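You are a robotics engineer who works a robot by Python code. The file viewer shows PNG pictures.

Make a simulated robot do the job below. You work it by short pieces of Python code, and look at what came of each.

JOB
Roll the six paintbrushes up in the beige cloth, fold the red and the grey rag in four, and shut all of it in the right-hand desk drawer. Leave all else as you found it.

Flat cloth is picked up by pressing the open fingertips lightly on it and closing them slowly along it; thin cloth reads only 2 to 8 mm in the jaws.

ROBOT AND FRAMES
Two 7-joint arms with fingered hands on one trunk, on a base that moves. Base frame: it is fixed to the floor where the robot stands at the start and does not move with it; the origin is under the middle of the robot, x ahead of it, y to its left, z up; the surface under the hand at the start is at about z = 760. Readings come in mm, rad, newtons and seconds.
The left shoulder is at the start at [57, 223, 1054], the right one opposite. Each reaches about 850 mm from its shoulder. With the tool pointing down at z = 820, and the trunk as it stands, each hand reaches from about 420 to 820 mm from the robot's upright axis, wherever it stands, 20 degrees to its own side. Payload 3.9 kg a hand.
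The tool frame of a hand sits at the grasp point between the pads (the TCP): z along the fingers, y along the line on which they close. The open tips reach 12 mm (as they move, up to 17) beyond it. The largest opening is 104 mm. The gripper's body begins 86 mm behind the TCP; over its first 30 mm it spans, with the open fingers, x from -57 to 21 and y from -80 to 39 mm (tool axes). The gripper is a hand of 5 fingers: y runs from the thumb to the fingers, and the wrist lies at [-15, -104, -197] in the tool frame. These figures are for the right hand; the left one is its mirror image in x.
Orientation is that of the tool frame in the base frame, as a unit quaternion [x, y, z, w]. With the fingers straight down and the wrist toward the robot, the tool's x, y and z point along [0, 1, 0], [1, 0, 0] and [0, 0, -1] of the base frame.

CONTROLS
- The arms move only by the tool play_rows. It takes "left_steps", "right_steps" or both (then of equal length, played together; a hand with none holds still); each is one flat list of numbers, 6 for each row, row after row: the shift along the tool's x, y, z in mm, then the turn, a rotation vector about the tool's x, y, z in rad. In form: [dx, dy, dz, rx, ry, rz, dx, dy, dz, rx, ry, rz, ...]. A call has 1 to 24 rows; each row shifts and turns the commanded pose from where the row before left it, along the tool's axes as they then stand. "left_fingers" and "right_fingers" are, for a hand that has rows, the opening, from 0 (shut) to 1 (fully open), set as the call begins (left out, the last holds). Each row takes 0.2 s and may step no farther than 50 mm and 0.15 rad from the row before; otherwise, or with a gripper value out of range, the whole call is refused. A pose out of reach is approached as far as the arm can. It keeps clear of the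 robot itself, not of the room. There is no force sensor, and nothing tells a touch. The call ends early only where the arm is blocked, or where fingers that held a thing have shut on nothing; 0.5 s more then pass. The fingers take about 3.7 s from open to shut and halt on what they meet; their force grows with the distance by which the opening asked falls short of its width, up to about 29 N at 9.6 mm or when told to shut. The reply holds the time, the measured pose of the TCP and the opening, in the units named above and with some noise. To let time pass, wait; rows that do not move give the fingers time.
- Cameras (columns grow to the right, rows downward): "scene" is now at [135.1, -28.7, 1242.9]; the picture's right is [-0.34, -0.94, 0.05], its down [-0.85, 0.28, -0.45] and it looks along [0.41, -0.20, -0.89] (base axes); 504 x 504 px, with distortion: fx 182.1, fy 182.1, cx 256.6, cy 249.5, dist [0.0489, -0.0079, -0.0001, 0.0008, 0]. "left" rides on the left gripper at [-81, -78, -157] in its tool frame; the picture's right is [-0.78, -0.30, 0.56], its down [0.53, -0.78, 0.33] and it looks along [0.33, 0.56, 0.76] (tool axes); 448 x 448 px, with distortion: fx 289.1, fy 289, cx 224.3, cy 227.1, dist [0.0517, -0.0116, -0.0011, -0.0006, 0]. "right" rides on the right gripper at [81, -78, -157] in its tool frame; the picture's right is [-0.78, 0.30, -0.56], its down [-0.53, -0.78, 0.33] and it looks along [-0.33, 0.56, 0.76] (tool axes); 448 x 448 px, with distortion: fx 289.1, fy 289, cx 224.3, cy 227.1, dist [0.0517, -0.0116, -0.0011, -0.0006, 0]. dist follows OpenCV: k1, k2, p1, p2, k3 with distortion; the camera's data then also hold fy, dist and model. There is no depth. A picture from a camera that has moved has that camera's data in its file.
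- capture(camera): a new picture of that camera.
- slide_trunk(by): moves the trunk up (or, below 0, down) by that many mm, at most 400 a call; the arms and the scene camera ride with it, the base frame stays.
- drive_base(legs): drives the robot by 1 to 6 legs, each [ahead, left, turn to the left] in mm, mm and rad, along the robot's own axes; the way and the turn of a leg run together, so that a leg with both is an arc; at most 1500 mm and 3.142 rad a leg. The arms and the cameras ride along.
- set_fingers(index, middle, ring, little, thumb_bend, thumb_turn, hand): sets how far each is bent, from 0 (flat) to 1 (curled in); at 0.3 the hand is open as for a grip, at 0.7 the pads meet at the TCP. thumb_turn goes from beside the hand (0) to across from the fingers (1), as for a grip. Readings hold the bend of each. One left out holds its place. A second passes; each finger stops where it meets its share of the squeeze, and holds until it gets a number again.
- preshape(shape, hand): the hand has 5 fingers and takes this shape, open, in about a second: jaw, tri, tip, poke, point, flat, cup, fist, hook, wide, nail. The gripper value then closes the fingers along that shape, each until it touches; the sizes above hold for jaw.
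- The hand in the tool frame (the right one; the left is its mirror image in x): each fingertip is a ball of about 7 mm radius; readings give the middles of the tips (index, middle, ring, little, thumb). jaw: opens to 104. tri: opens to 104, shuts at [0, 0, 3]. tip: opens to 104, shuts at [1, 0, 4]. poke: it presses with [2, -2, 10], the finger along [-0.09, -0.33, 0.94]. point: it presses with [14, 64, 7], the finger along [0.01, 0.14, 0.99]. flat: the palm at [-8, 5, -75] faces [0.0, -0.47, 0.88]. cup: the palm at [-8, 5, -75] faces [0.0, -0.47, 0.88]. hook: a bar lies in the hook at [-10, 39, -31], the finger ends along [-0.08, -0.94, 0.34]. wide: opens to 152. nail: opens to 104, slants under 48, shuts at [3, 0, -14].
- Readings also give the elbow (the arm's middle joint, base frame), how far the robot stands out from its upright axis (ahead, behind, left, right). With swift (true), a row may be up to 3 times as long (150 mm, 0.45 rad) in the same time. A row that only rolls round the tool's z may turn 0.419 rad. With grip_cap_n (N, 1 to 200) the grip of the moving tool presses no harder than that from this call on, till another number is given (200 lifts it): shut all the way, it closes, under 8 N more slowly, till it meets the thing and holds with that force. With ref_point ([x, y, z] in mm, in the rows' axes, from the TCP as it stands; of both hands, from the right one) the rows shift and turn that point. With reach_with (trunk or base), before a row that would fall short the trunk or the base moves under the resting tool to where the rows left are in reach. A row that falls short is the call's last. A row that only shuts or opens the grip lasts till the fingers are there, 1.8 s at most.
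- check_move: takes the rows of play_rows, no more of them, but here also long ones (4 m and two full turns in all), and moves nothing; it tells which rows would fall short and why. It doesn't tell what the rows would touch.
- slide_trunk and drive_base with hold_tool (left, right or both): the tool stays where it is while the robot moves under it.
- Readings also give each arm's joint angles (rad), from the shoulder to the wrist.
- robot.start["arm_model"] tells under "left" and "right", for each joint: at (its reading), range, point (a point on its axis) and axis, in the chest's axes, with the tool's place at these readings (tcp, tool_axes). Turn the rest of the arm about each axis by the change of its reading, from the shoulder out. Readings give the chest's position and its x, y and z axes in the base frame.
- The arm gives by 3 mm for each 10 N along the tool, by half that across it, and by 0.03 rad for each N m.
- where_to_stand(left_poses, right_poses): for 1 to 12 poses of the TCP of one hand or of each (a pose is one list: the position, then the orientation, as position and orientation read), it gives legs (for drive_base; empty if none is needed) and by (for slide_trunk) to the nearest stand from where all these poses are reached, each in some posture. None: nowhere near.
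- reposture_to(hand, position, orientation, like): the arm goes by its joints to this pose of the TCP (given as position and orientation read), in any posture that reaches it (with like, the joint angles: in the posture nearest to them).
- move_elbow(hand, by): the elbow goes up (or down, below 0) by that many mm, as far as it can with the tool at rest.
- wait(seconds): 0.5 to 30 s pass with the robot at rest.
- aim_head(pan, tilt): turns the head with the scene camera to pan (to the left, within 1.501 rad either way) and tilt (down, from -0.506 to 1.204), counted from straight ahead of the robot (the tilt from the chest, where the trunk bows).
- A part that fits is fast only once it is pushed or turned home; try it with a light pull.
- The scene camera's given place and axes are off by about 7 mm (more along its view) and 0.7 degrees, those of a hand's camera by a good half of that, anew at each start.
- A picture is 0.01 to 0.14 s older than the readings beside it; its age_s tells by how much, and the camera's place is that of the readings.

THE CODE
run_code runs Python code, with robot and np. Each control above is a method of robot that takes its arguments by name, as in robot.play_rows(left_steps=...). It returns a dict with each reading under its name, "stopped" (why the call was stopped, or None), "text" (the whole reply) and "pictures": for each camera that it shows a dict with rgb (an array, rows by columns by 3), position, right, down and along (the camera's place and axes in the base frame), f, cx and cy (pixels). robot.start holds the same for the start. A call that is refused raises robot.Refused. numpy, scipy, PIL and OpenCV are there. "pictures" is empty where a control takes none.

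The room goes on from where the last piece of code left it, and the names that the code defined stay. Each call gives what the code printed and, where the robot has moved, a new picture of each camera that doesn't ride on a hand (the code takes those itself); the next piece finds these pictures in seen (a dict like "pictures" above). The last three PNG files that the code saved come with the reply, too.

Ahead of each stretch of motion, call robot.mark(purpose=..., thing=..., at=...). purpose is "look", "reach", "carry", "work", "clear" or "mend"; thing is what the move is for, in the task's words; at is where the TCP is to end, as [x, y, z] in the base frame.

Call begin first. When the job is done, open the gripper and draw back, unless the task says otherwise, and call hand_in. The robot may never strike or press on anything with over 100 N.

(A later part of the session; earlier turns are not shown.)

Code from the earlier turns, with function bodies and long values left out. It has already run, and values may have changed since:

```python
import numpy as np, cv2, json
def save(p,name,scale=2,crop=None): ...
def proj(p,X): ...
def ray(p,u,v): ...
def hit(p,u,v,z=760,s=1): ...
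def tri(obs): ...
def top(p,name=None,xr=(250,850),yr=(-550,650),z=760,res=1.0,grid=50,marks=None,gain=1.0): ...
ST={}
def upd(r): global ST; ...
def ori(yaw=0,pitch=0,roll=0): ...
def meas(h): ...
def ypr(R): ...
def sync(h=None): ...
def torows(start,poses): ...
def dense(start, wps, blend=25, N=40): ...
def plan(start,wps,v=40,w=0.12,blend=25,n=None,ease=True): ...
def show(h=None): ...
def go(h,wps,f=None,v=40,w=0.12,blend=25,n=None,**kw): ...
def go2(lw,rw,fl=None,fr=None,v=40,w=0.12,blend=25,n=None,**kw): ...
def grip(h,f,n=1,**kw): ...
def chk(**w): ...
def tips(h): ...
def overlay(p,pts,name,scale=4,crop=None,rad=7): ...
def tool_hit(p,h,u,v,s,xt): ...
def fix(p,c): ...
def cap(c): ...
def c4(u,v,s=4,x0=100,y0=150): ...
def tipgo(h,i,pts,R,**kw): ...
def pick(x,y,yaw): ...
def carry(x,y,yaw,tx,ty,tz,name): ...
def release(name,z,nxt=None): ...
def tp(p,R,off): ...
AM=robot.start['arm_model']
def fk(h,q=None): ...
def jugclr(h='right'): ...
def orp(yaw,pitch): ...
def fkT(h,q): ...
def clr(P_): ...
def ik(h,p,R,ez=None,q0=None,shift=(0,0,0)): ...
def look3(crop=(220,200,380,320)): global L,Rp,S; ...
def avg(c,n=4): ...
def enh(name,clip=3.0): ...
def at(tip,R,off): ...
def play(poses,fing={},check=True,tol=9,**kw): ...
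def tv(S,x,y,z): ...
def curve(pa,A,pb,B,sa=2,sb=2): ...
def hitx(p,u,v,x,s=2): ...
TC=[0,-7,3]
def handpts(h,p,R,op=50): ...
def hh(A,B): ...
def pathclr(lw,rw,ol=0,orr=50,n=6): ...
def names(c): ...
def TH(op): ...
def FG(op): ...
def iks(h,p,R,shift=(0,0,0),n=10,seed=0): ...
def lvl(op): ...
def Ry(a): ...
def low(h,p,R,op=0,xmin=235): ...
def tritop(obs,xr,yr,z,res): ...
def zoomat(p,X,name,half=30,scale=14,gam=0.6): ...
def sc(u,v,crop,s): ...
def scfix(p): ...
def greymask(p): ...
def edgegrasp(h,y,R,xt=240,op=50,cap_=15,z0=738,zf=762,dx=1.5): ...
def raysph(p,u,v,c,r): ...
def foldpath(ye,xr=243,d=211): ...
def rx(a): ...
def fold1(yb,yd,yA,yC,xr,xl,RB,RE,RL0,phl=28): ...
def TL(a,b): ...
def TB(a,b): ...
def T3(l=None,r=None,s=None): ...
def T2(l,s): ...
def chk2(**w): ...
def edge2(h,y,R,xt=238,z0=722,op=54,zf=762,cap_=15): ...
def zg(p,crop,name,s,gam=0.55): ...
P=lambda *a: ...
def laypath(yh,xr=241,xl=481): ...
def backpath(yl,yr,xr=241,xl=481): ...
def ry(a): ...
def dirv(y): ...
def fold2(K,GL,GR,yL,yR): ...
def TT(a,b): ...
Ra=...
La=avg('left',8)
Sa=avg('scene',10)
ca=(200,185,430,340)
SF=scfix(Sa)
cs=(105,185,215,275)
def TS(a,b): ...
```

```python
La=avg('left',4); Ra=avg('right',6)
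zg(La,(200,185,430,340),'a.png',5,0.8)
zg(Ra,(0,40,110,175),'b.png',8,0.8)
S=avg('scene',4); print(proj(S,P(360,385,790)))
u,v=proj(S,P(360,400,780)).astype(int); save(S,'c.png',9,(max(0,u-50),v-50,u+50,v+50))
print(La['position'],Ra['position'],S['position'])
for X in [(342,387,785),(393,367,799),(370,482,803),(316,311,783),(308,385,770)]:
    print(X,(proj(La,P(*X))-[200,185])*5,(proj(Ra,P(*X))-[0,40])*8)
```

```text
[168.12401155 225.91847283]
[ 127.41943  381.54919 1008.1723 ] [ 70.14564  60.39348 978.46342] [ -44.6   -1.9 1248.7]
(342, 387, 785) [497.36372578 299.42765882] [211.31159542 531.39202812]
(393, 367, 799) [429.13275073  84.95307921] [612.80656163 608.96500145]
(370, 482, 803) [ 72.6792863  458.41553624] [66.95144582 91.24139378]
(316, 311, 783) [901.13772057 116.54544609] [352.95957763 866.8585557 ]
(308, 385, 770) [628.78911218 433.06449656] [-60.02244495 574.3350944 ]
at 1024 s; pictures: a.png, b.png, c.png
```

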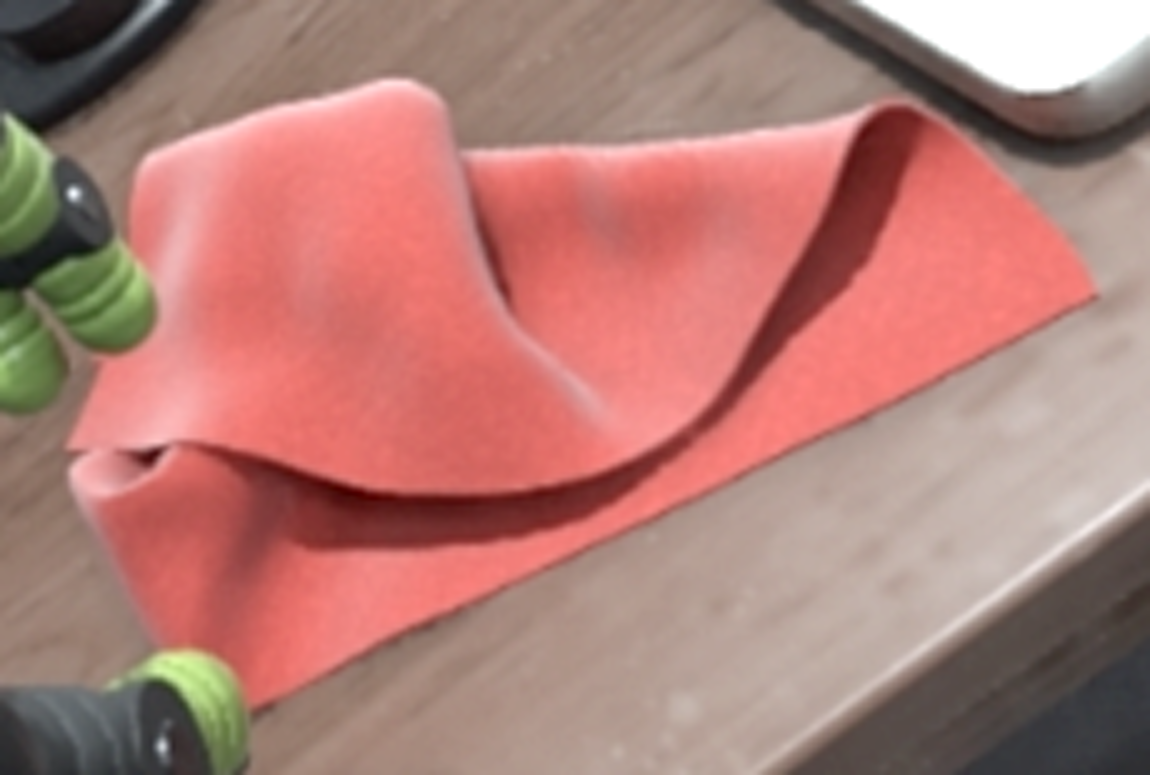

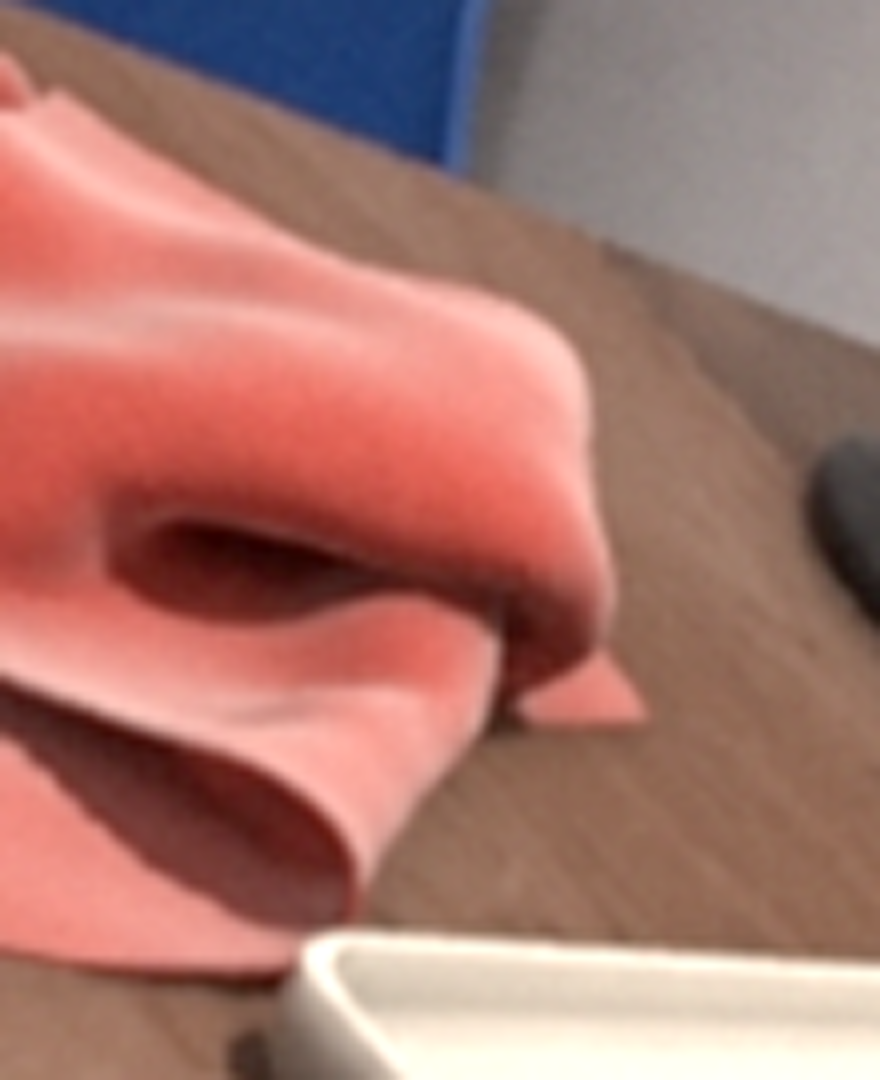

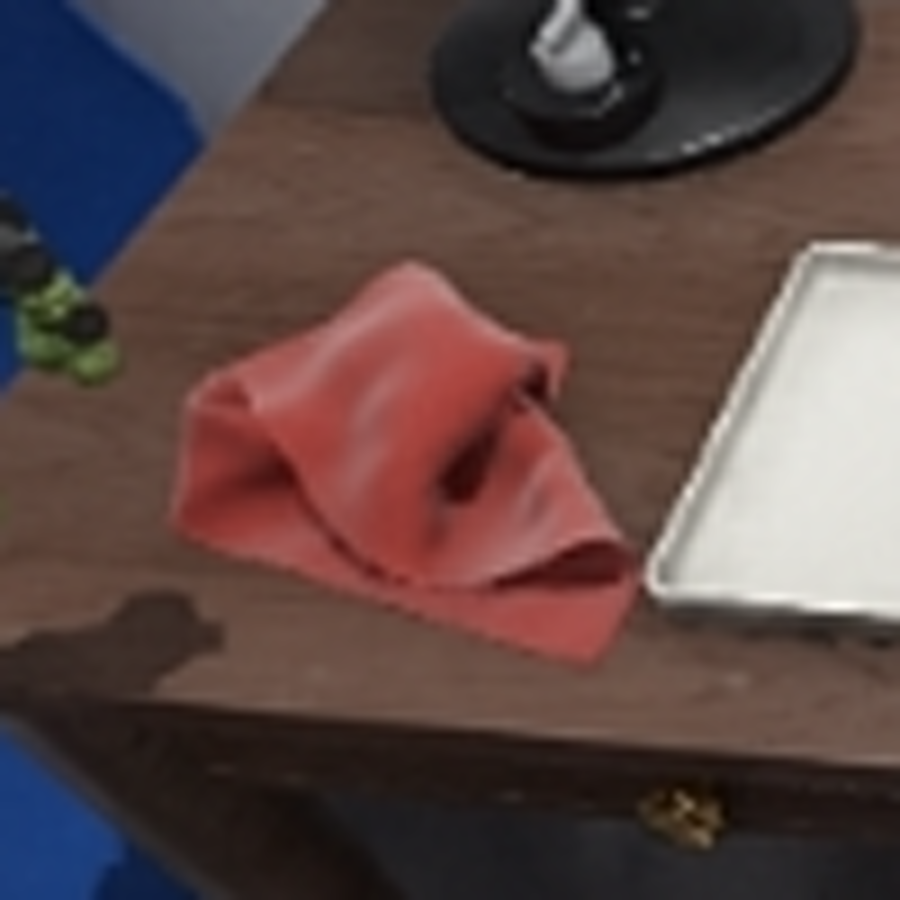

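```python
for o in [(-75,0,0),(-90,0,0),(-90,0,20),(-90,0,-20),(-100,-10,20),(-100,-10,-20),(-85,-10,-25),(-85,-10,25)]:
    R=ori(*o); p=P(362,388,782)
    q,e,P_=ik('left',p,R)
    q2,e2,P2_=ik('left',P(300,400,1035),R,q0=q)
    print(o,'z',R.as_matrix()[:,2].round(2),'q',q.round(2),round(e,1),'elbow',P_[3].round(),'wr',P_[5].round(),'| up',q2.round(2),round(e2,1))
print(np.array(AM['left']['range']).round(2).tolist())
print(ST['left_fingertips'],ST['right_fingertips'])
```

```text
(-75, 0, 0) z [ 0.  0. -1.] q [ 1.06  0.65 -0.12  0.99  1.2  -1.84 -1.37] 0.0 elbow [ 72. 406. 895.] wr [350. 493. 979.] | up [ 1.68  0.98 -0.7   1.12  1.8  -2.   -0.98] 0.0
(-90, 0, 0) z [ 0.  0. -1.] q [ 1.19  0.6  -0.17  0.79  1.13 -1.97 -1.66] 0.0 elbow [ 98. 392. 919.] wr [377. 493. 979.] | up [ 1.94  0.98 -1.19  0.96  2.06 -2.   -1.29] 0.0
(-90, 0, 20) z [ 0.34  0.   -0.94] q [ 0.89  0.72 -0.06  1.22  1.33 -1.72 -1.69] 0.0 elbow [ 32. 424. 871.] wr [309. 493. 973.] | up [ 1.43  0.97 -0.31  1.32  1.7  -2.   -1.28] 0.0
(-90, 0, -20) z [-0.34 -0.   -0.94] q [ 1.55  0.47 -0.34  0.13  0.92 -2.   -1.78] 21.7 elbow [ 149.  351. 1006.] wr [420. 482. 969.] | up [ 2.37  0.71 -2.51  0.68  2.85 -2.   -1.51] 18.1
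(-100, -10, 20) z [ 0.31 -0.22 -0.93] q [ 1.02  0.66 -0.    0.91  1.36 -1.9  -1.94] 0.0 elbow [ 63. 409. 888.] wr [333. 531. 951.] | up [ 1.52  1.   -0.48  1.12  1.95 -2.   -1.45] 0.0
(-100, -10, -20) z [-0.37 -0.1  -0.93] q [ 1.65  0.51 -2.28  0.15  2.85 -2.   -1.98] 46.0 elbow [ 147.  355. 1002.] wr [417. 485. 958.] | up [ 2.35  0.79 -2.41  0.8   2.85 -2.   -1.6 ] 50.3
(-85, -10, -25) z [-0.41 -0.19 -0.89] q [ 1.54  0.55 -1.12  0.13  1.88 -2.   -1.69] 41.7 elbow [141. 365. 995.] wr [403. 509. 949.] | up [ 2.27  0.82 -2.27  0.71  2.85 -2.   -1.34] 34.2
(-85, -10, 25) z [ 0.43 -0.12 -0.89] q [ 0.76  0.72  0.08  1.26  1.45 -1.62 -1.68] 0.0 elbow [  8. 425. 851.] wr [281. 517. 946.] | up [ 1.23  0.9   0.04  1.4   1.64 -1.97 -1.2 ] 0.0
[[-1.15, 2.97], [-0.4, 2.57], [-2.57, 2.57], [0.03, 2.51], [-2.86, 2.86], [-2.01, 2.01], [-3.0, 3.0]]
[[-9.7, 27.2, 4.5], [9.9, 28.1, 4.3], [24.9, -7.3, -55.0], [37.2, -7.8, -62.2], [0.1, -28.7, 3.3]] [[7.7, 19.2, 4.0], [-8.8, 19.6, 4.1], [-24.6, -6.0, -54.8], [-36.4, -7.8, -61.5], [-0.2, -19.5, 2.6]]
at 1024 s; pictures: none, as the robot has not moved
```

```python
RP=ori(-88,0,20)
pg=P(360,388,782)
zt=RP.as_matrix()[:,2]
w=[(pg-zt*50,RP)]
print(chk2(left=w+[(pg,RP),(P(350,395,900),ori(-75,-5,20)),(P(280,400,1035),ori(-50,-20,15))]))
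robot.mark(purpose='reach',thing='red rag',at=pg.tolist())
go('left',w,f=0.47,v=30,w=0.14)
show('left'); print(tips('left'))
L=avg('left',3); Rp=avg('right',4)
T=tips('left')
save(L,'a.png',2)
overlay(Rp,[t+zt*50 for t in T[[0,1,4]]],'b.png',7,(0,30,130,175))
overlay(L,[t+zt*50 for t in T[[0,1,4]]],'c.png',4,(130,130,400,380))
```

```text
every row is in reach
left [343.5 386.7 829.4] [-88.2   0.   20. ] err [ 0.6 -0.7  0.4] open 46.4 elbow [2.0, 464.0, 912.0] q [ 0.92  0.92 -0.27  1.34  1.58 -1.6  -1.54]
[[337.1 355.7 822.1]
 [354.1 355.7 829.4]
 [347.8 394.1 889.6]
 [356.9 394.9 900.6]
 [343.3 419.1 827.2]]
at 1027 s; pictures: scene, a.png, b.png, c.png
```

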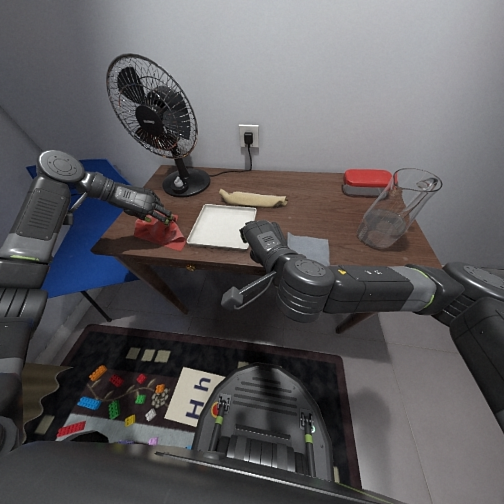

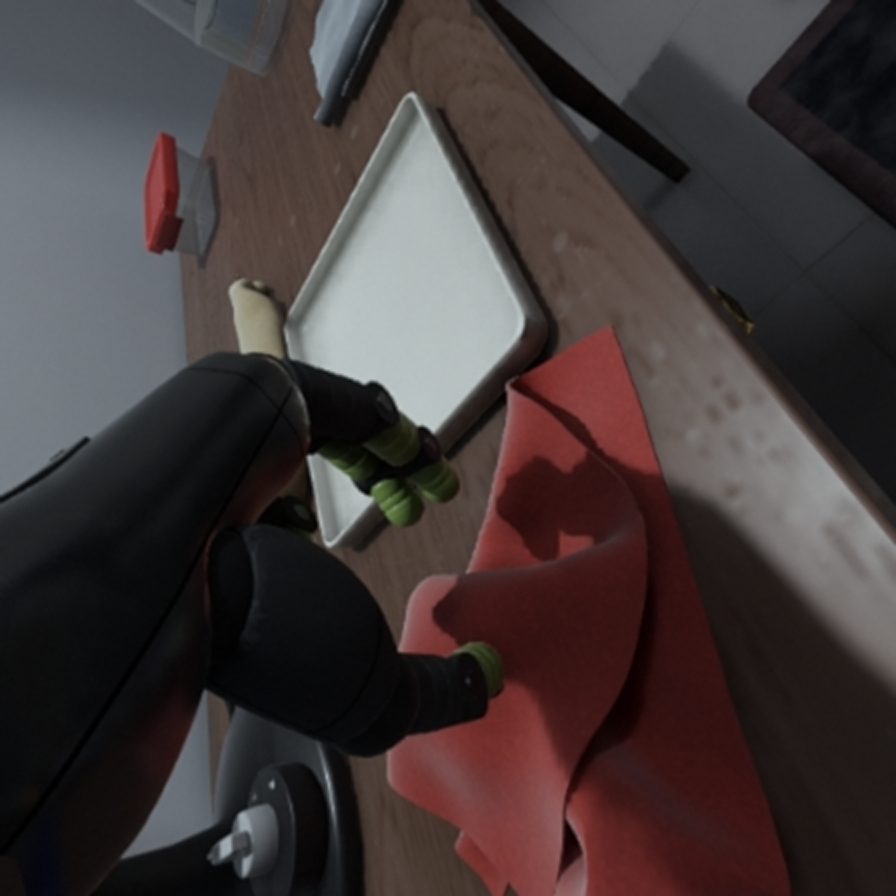

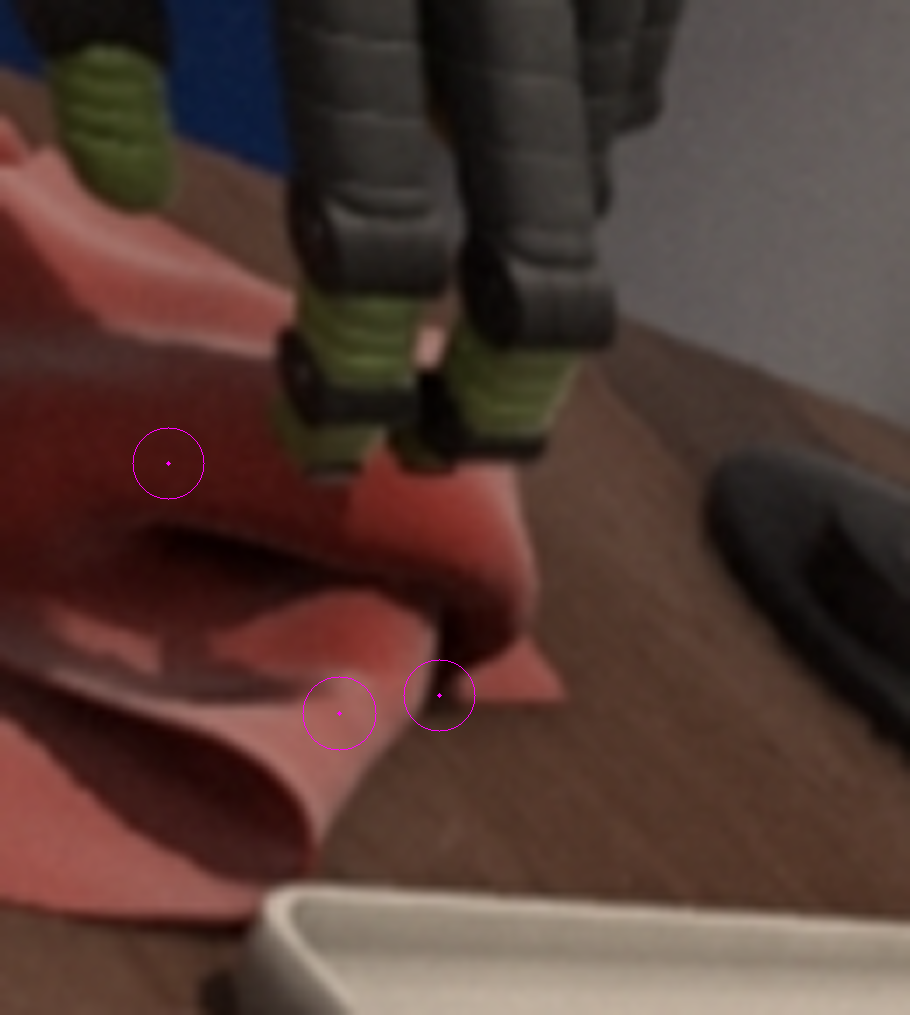

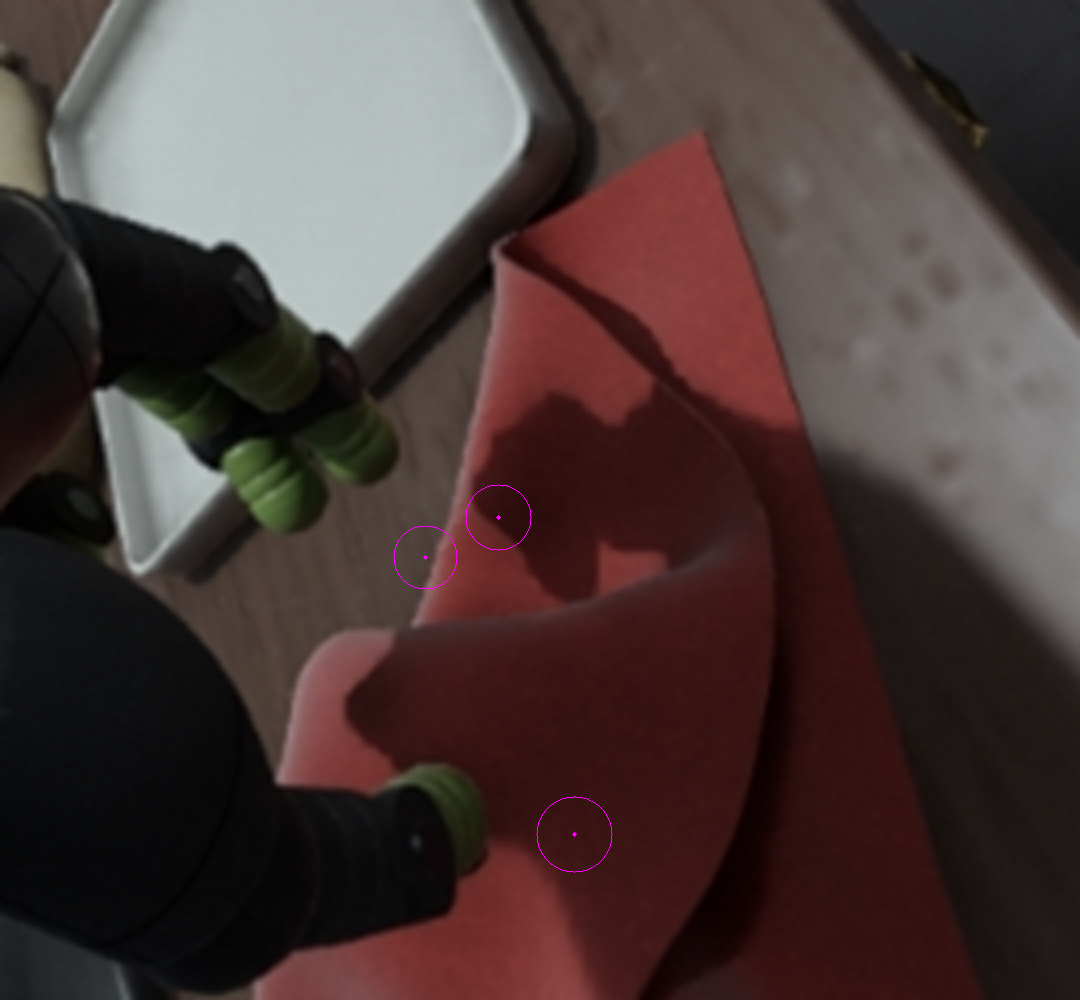

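```python
pg=P(353,392,780)
robot.mark(purpose='reach',thing='red rag',at=pg.tolist())
go('left',[(pg+P(-6,0,22),RP),(pg,RP)],v=[18,10],blend=8)
L0=cap('left')
grip('left',0,n=10,grip_cap_n=15)
show('left'); T=tips('left'); print(T,np.linalg.norm(T[:2]-T[4],axis=1))
L=avg('left',3); Rp=avg('right',4)
zg(L0,(130,130,400,380),'a.png',3,0.7); zg(L,(130,130,400,380),'b.png',4,0.7); zg(Rp,(0,30,130,175),'c.png',7,0.7)
```

```text
left [353.4 391.8 781.2] [-88.1   0.   19.9] err [ 0.4 -0.2  1.2] open 0.0 elbow [3.0, 454.0, 897.0] q [ 0.87  0.88 -0.28  1.25  1.55 -1.54 -1.65]
[[346.7 387.3 774.3]
 [362.1 388.1 777.5]
 [354.2 396.1 852.1]
 [363.9 397.7 859.6]
 [354.1 399.3 777.6]] [14.47929556 13.7640837 ]
at 1033 s; pictures: scene, a.png, b.png, c.png
```

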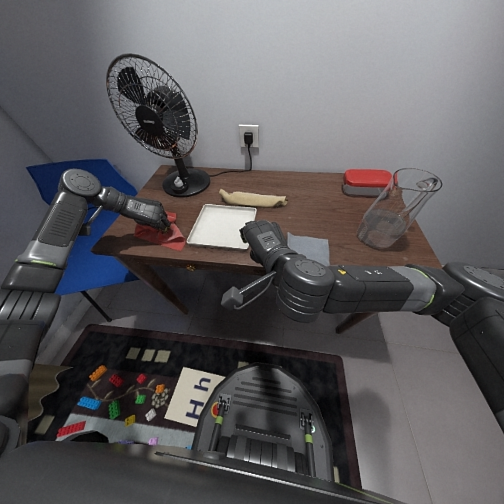

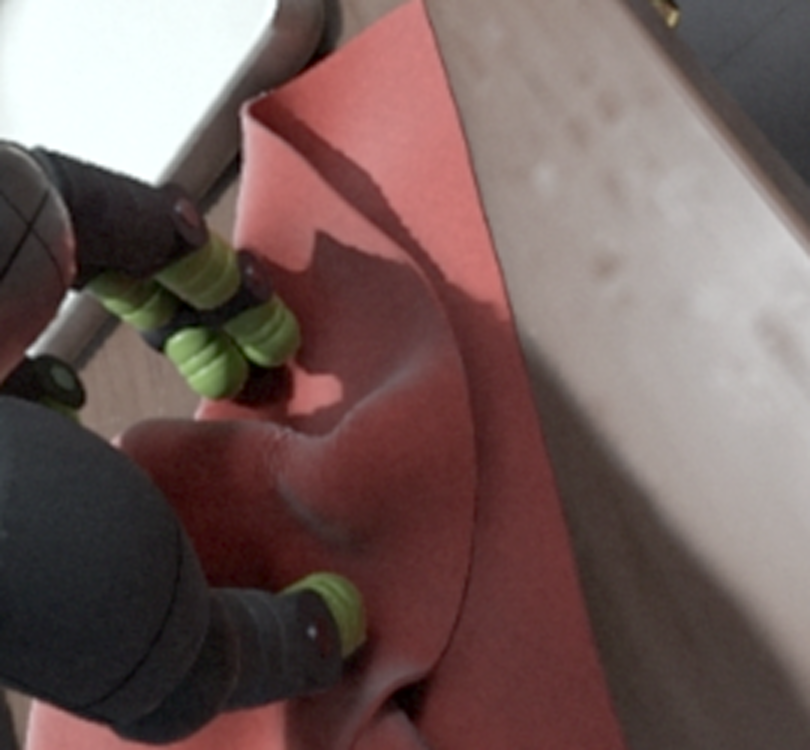

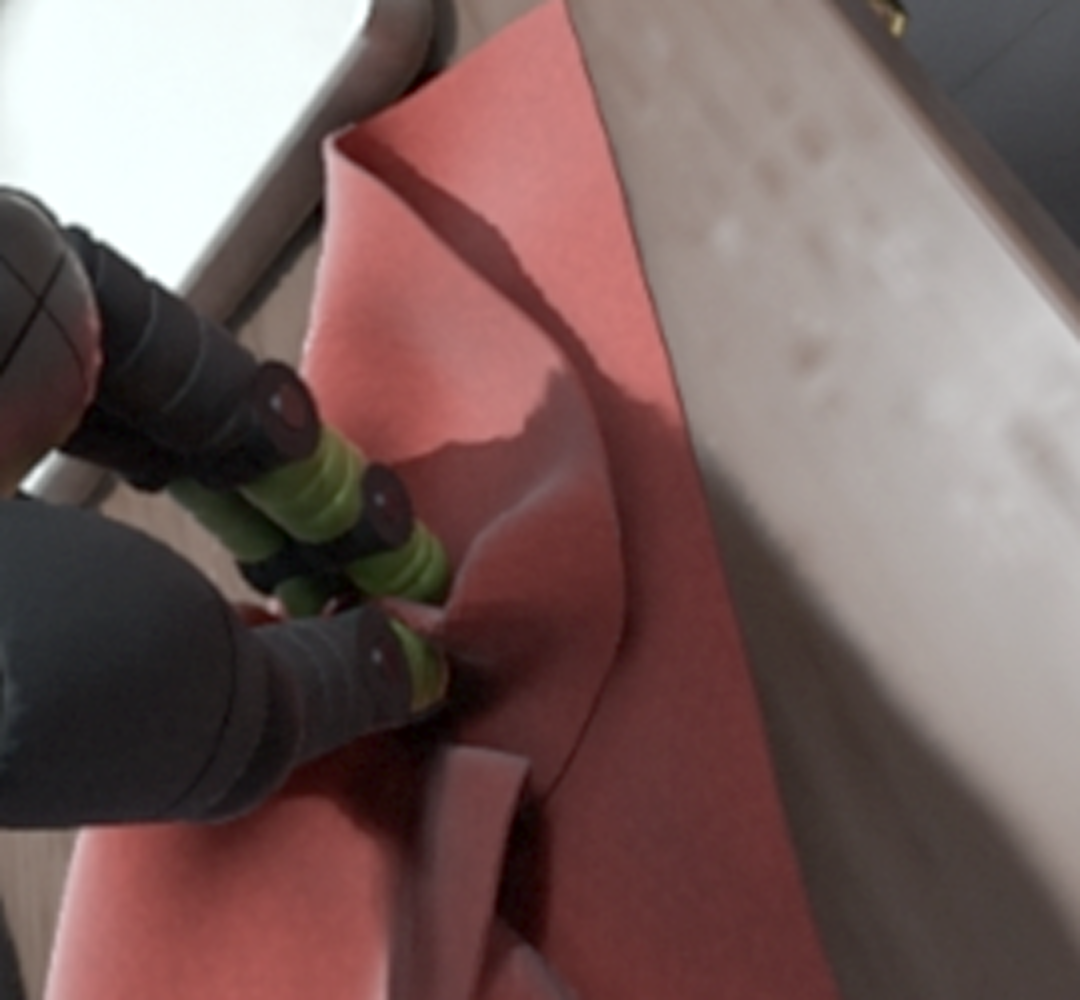

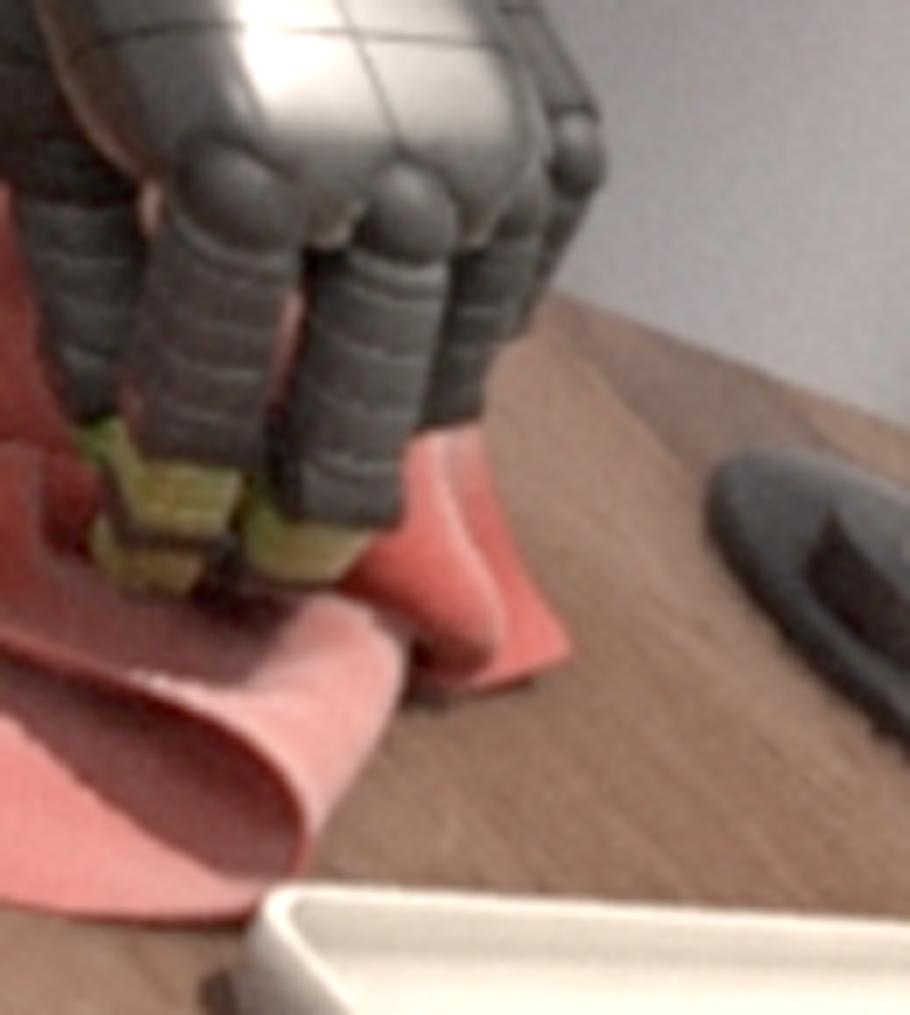

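```python
robot.mark(purpose='work',thing='red rag',at=[300,400,1040])
go('left',[(P(350,394,860),RP)],v=20)
T=tips('left'); print(np.linalg.norm(T[:2]-T[4],axis=1))
L=cap('left'); Rp=cap('right'); save(L,'a.png',2); save(Rp,'b.png',2)
print(chk2(left=[(P(330,400,950),ori(-86,-5,20)),(P(290,400,1045),ori(-84,-12,22))]))
```

```text
[14.47929556 13.7640837 ]
every row is in reach
at 1035 s; pictures: scene, a.png, b.png
```

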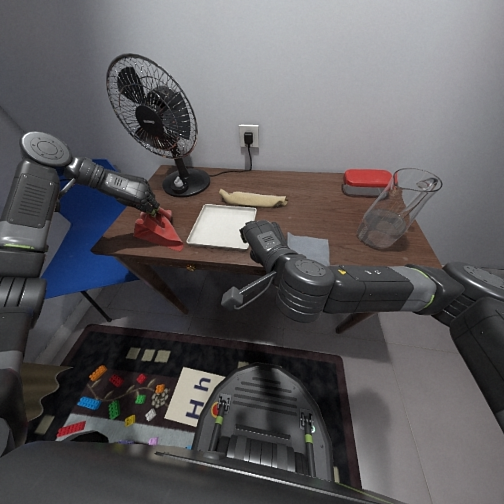

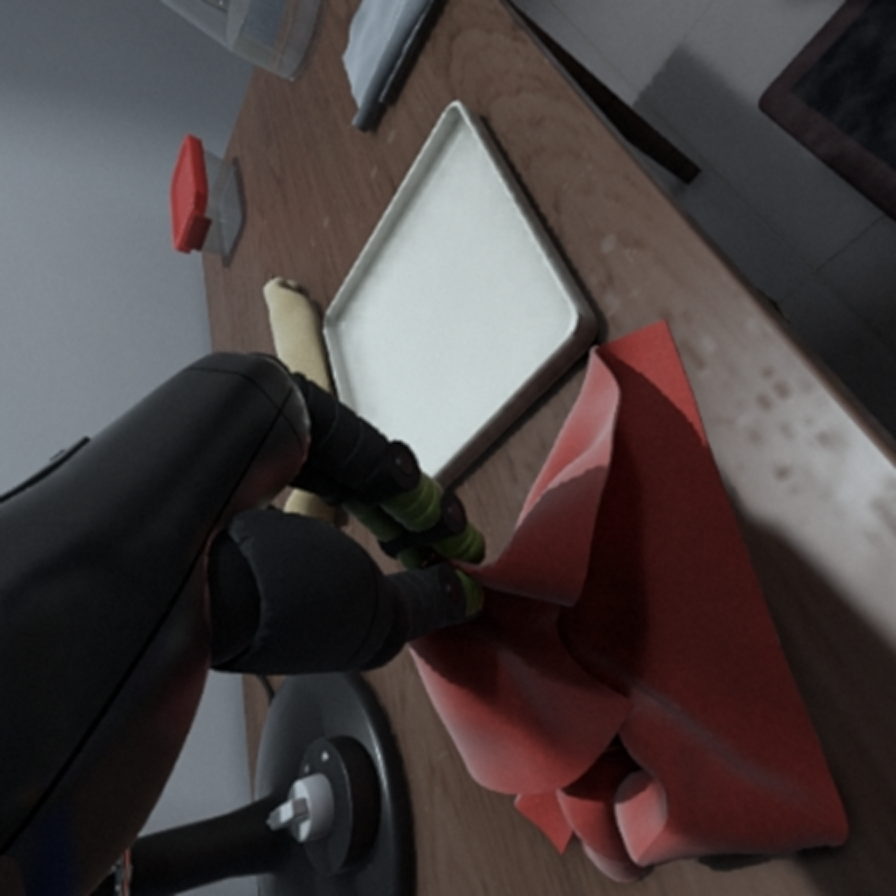

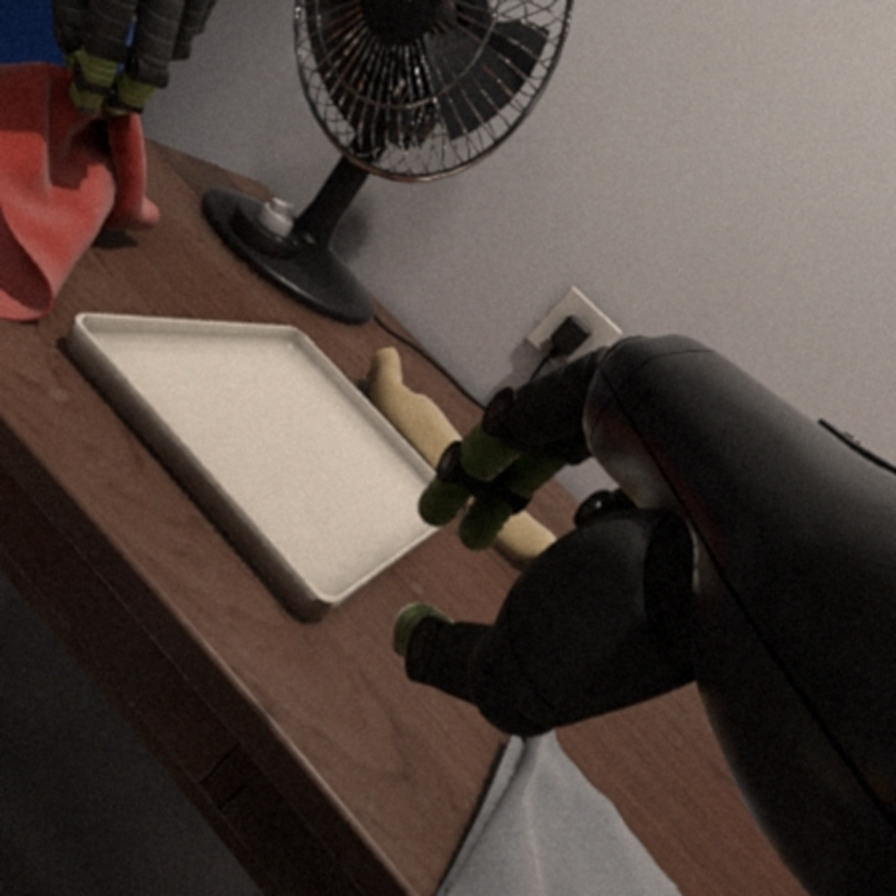

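```python
lw=[(P(335,400,950),ori(-86,-4,20)),(P(300,400,1045),ori(-84,-10,22))]
rw=[(P(190,140,860),ori(36,-45)),(P(150,215,830),ori(42,-58))]
print(chk2(left=lw,right=rw), pathclr(lw,rw))
q,e,P_=ik('right',*rw[-1]); print(q.round(2),e,P_.round())
robot.mark(purpose='work',thing='red rag',at=[300,400,1045])
go2(lw,rw,None,0.53,v=24,w=0.1)
robot.wait(seconds=0.5)
show(); T=tips('left'); print(np.linalg.norm(T[:2]-T[4],axis=1))
look3((90,130,250,290))
```

```text
every row is in reach [257, 248, 242, 239, 238, 240, 244, 251, 258, 266]
[ 1.1   0.01 -1.83  1.98 -0.77 -1.3   1.55] 0.0020970691646394987 [[-143. -168. 1047.]
 [-143. -237. 1047.]
 [ -64. -239.  988.]
 [ 116. -223.  846.]
 [  87. -129.  837.]
 [  -5.   55.  846.]
 [  35.   92.  851.]
 [ 150.  215.  830.]]
left [ 300.6  399.9 1046. ] [-84.1 -10.   21.7] err [ 0.6 -0.1  1. ] open 0.0 elbow [9.0, 490.0, 1003.0] q [ 1.35  1.07 -0.32  1.34  1.86 -1.8  -1.21]
right [149.6 213.9 829.4] [ 41.9 -58.1  -0.1] err [-0.4 -1.1 -0.6] open 53.8 elbow [98.0, -232.0, 831.0] q [ 1.04  0.03 -1.78  1.96 -0.81 -1.24  1.52]
[14.51275301 13.72078715]
at 1040 s; pictures: scene, a.png, b.png, c.png
```

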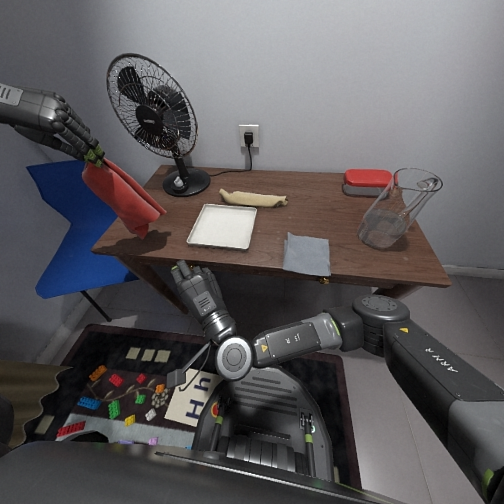

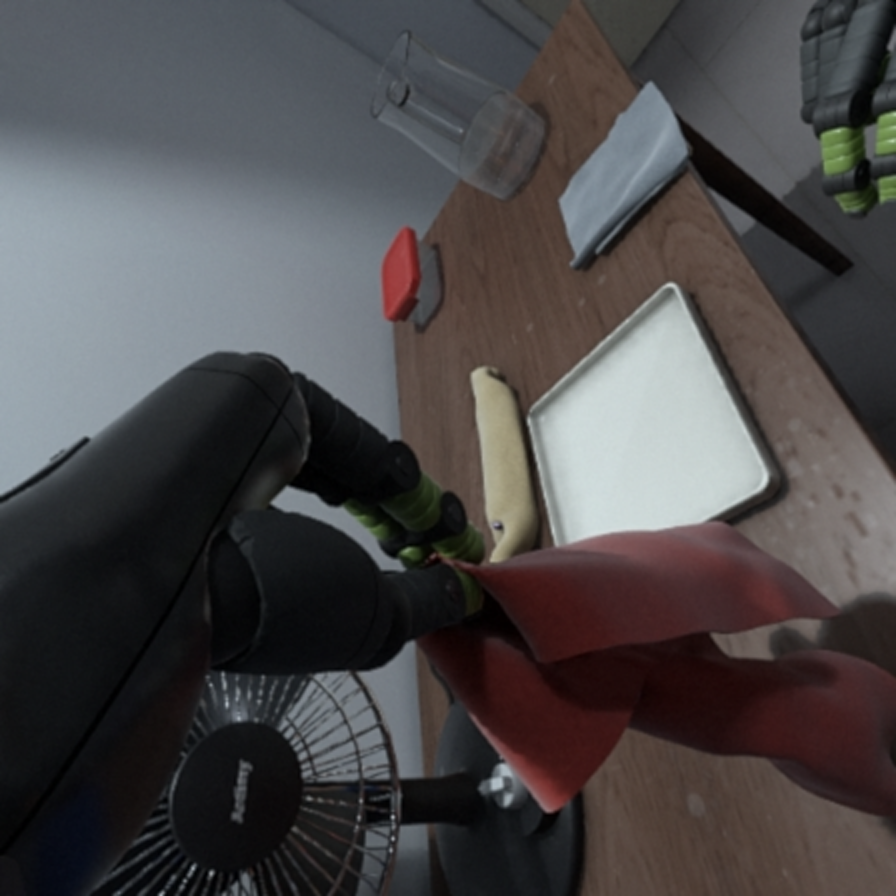

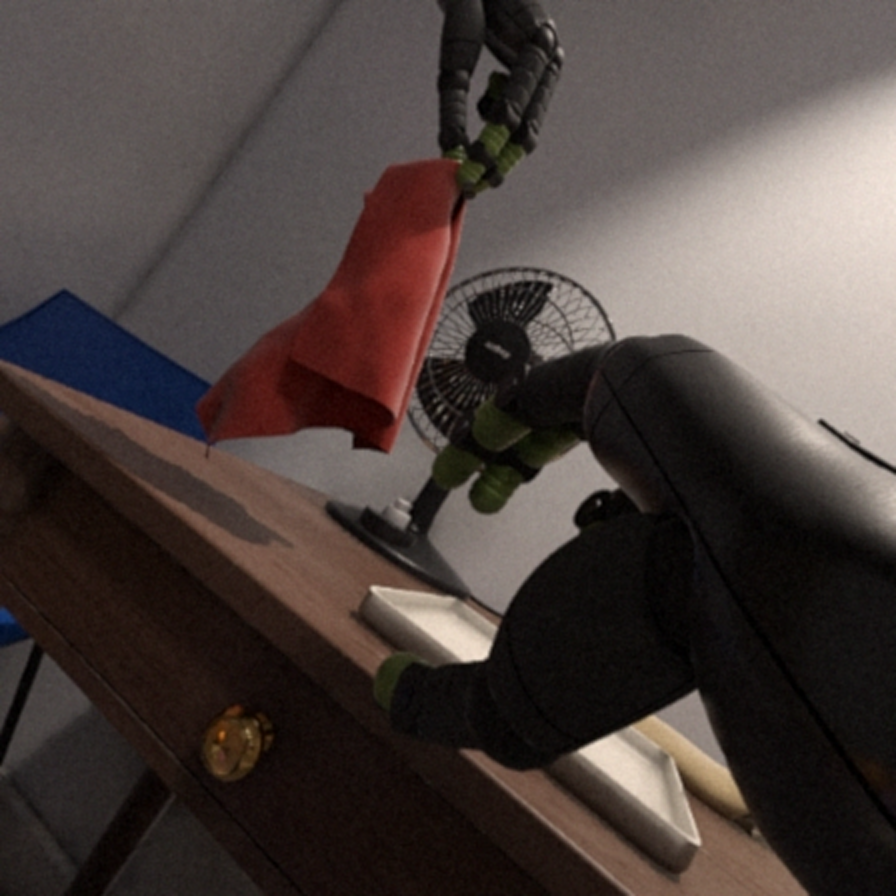

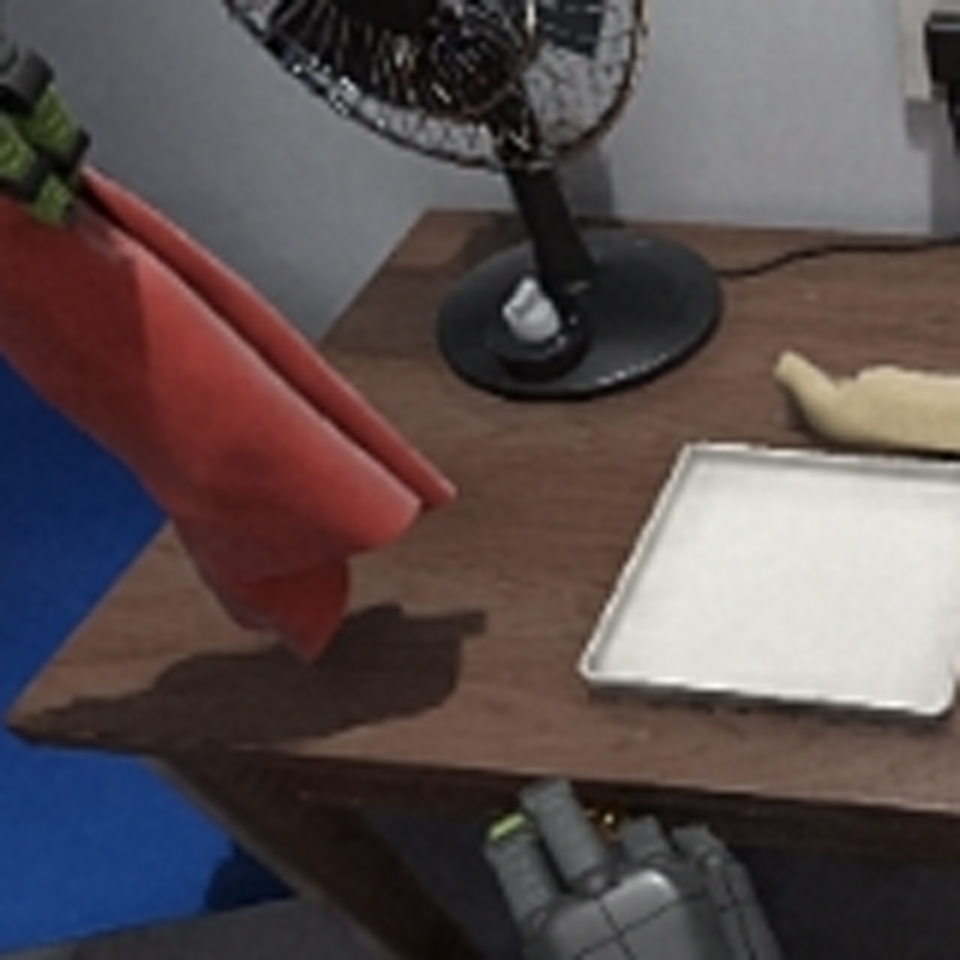

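```python
La=avg('left',3); Ra=avg('right',6); Sa=avg('scene',6)
zg(Ra,(85,65,255,245),'a.png',6,0.7); zg(Sa,(70,140,180,250),'b.png',9,0.7); zg(La,(195,240,448,430),'c.png',4,0.6)
print(Ra['position'],Sa['position'],La['position'])
```

```text
[-33.16448 160.87424 849.9629 ] [-4.3900e+01 -1.0000e+00  1.2482e+03] [ 154.80241  479.84328 1142.81194]
at 1041 s; pictures: a.png, b.png, c.png
```

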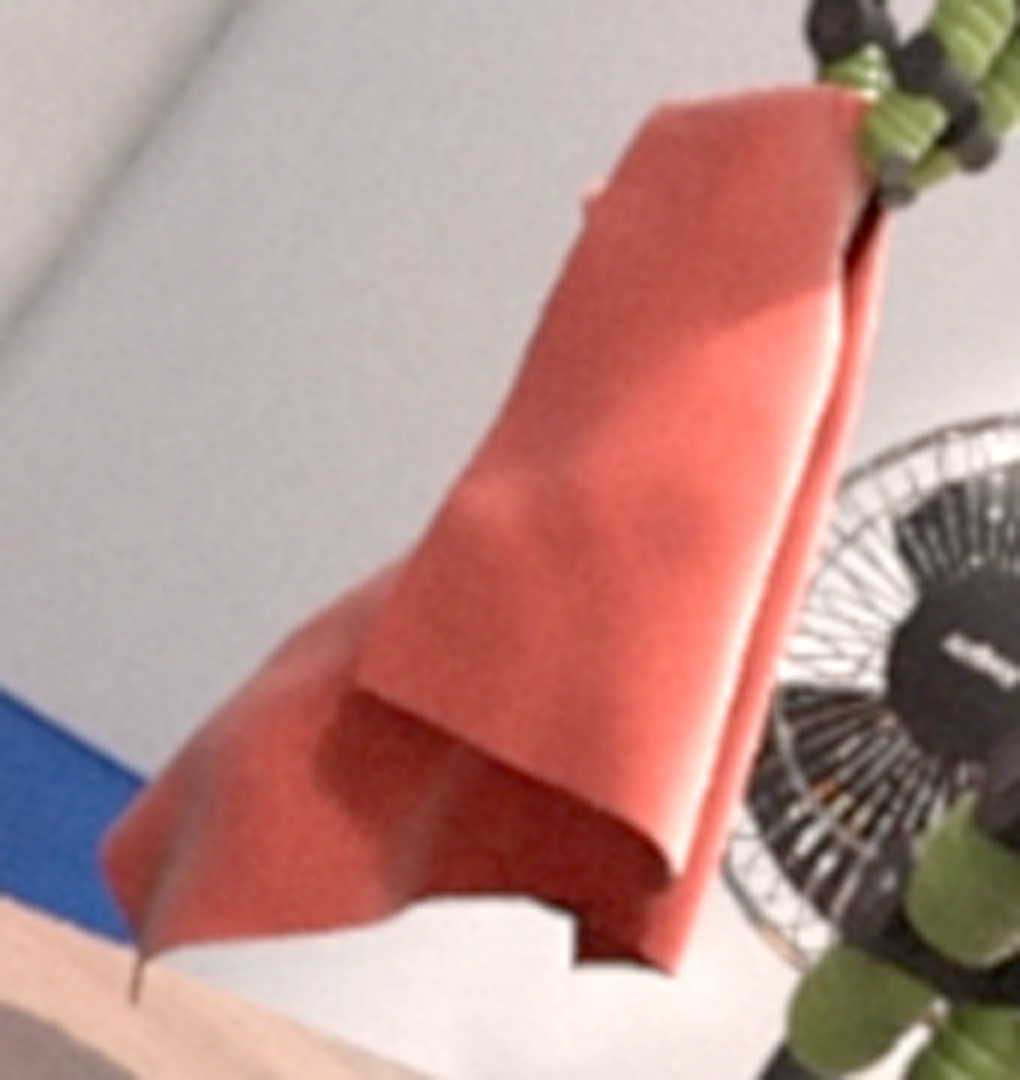

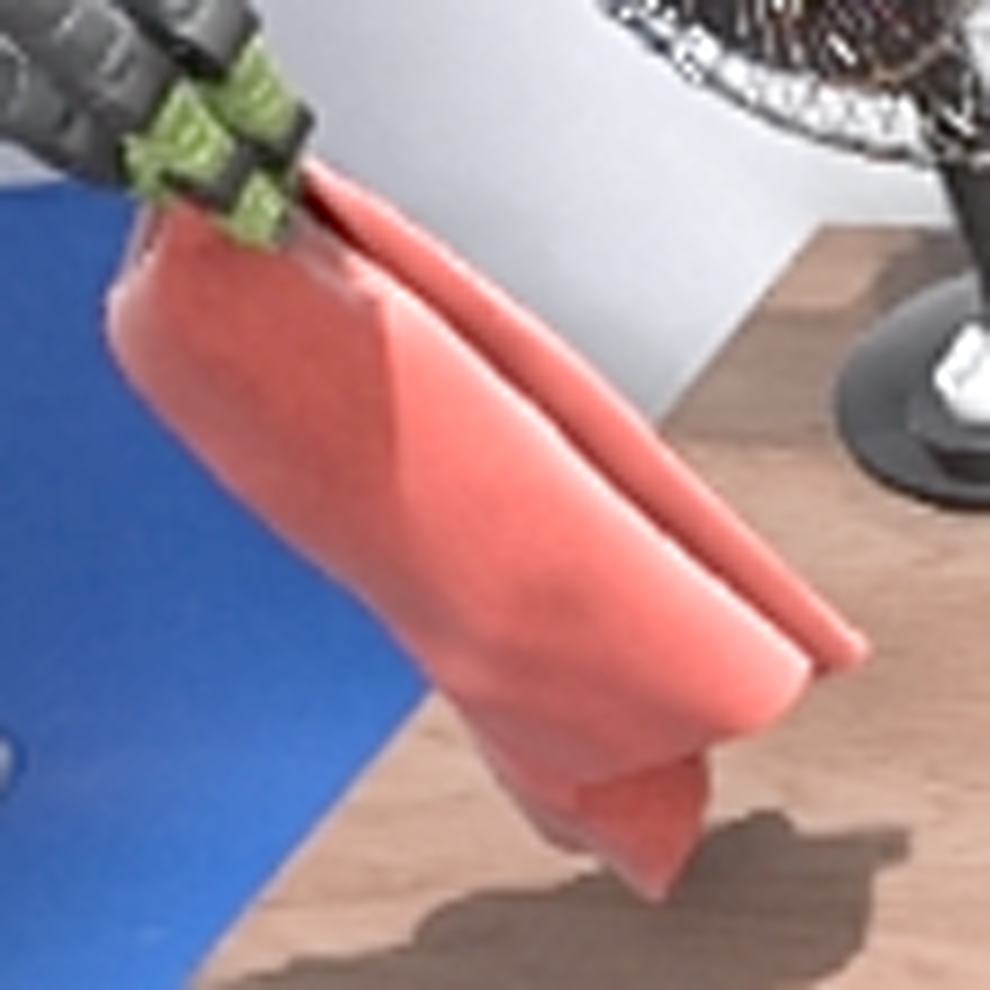

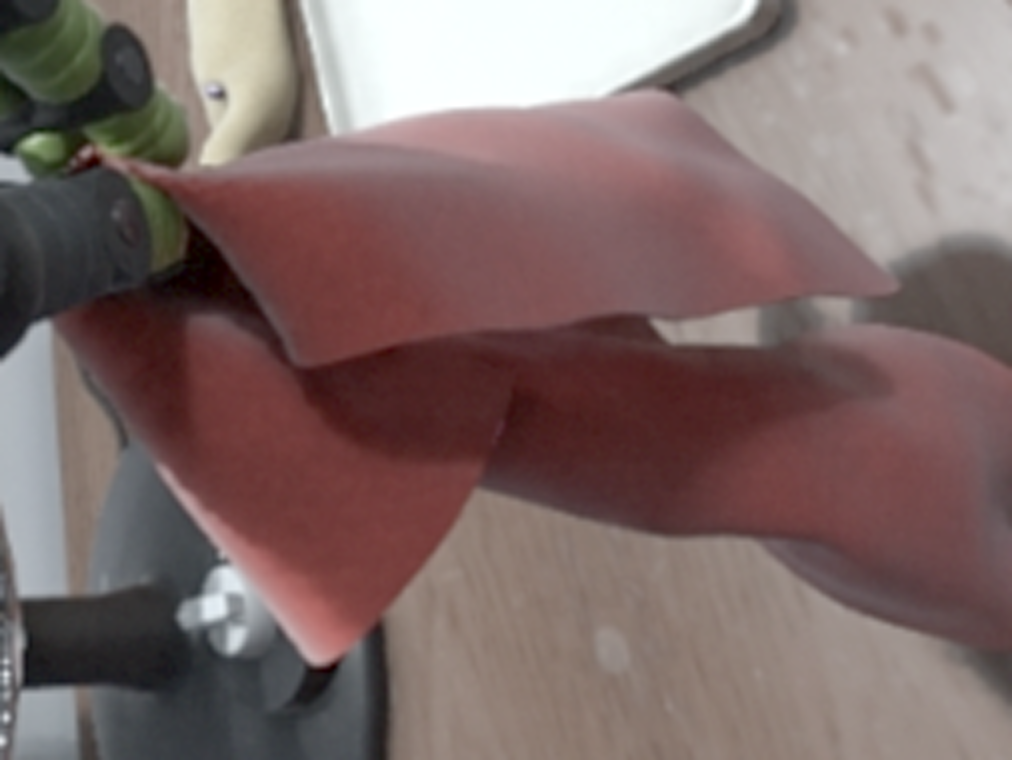

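```python
cr=(85,65,255,245); cs=(70,140,180,250); cl=(195,240,448,430); Sf=scfix(Sa)
def R_(u,v): return (Ra,*sc(u,v,cr,6),1)
def S_(u,v): return (Sf,*sc(u,v,cs,9),1)
def L_(u,v): return (La,*sc(u,v,cl,4),1)
pin=meas('left')[0]
for n,ob in dict(P1=[R_(360,683),L_(897,290),S_(575,785)],low=[R_(133,1000),S_(660,900)],lobeR=[R_(678,972),S_(868,652)],lobe1=[R_(680,880),S_(808,670),L_(670,95)],lobeL=[R_(585,205),L_(320,665)],hemtop=[R_(660,108),L_(300,362),S_(108,310)],side=[R_(100,855),S_(560,845)]).items():
    X,e=tri(ob); print(n,X.round(),np.round(e,1),'d',np.linalg.norm(X-pin).round())
```

```text
P1 [266. 409. 869.] [5.1 3.2 5.2] d 180.0
low [280. 428. 787.] [0.3 0.3] d 261.0
lobeR [345. 350. 858.] [2.6 2.6] d 200.0
lobe1 [305. 346. 875.] [0.5 9.2 9.6] d 180.0
lobeL [ 306.  470. 1009.] [3.7 3.7] d 79.0
hemtop [ 276.  438. 1024.] [5.4 7.8 3.3] d 50.0
side [284. 459. 808.] [2.7 2.7] d 246.0
at 1041 s; pictures: none, as the robot has not moved
```

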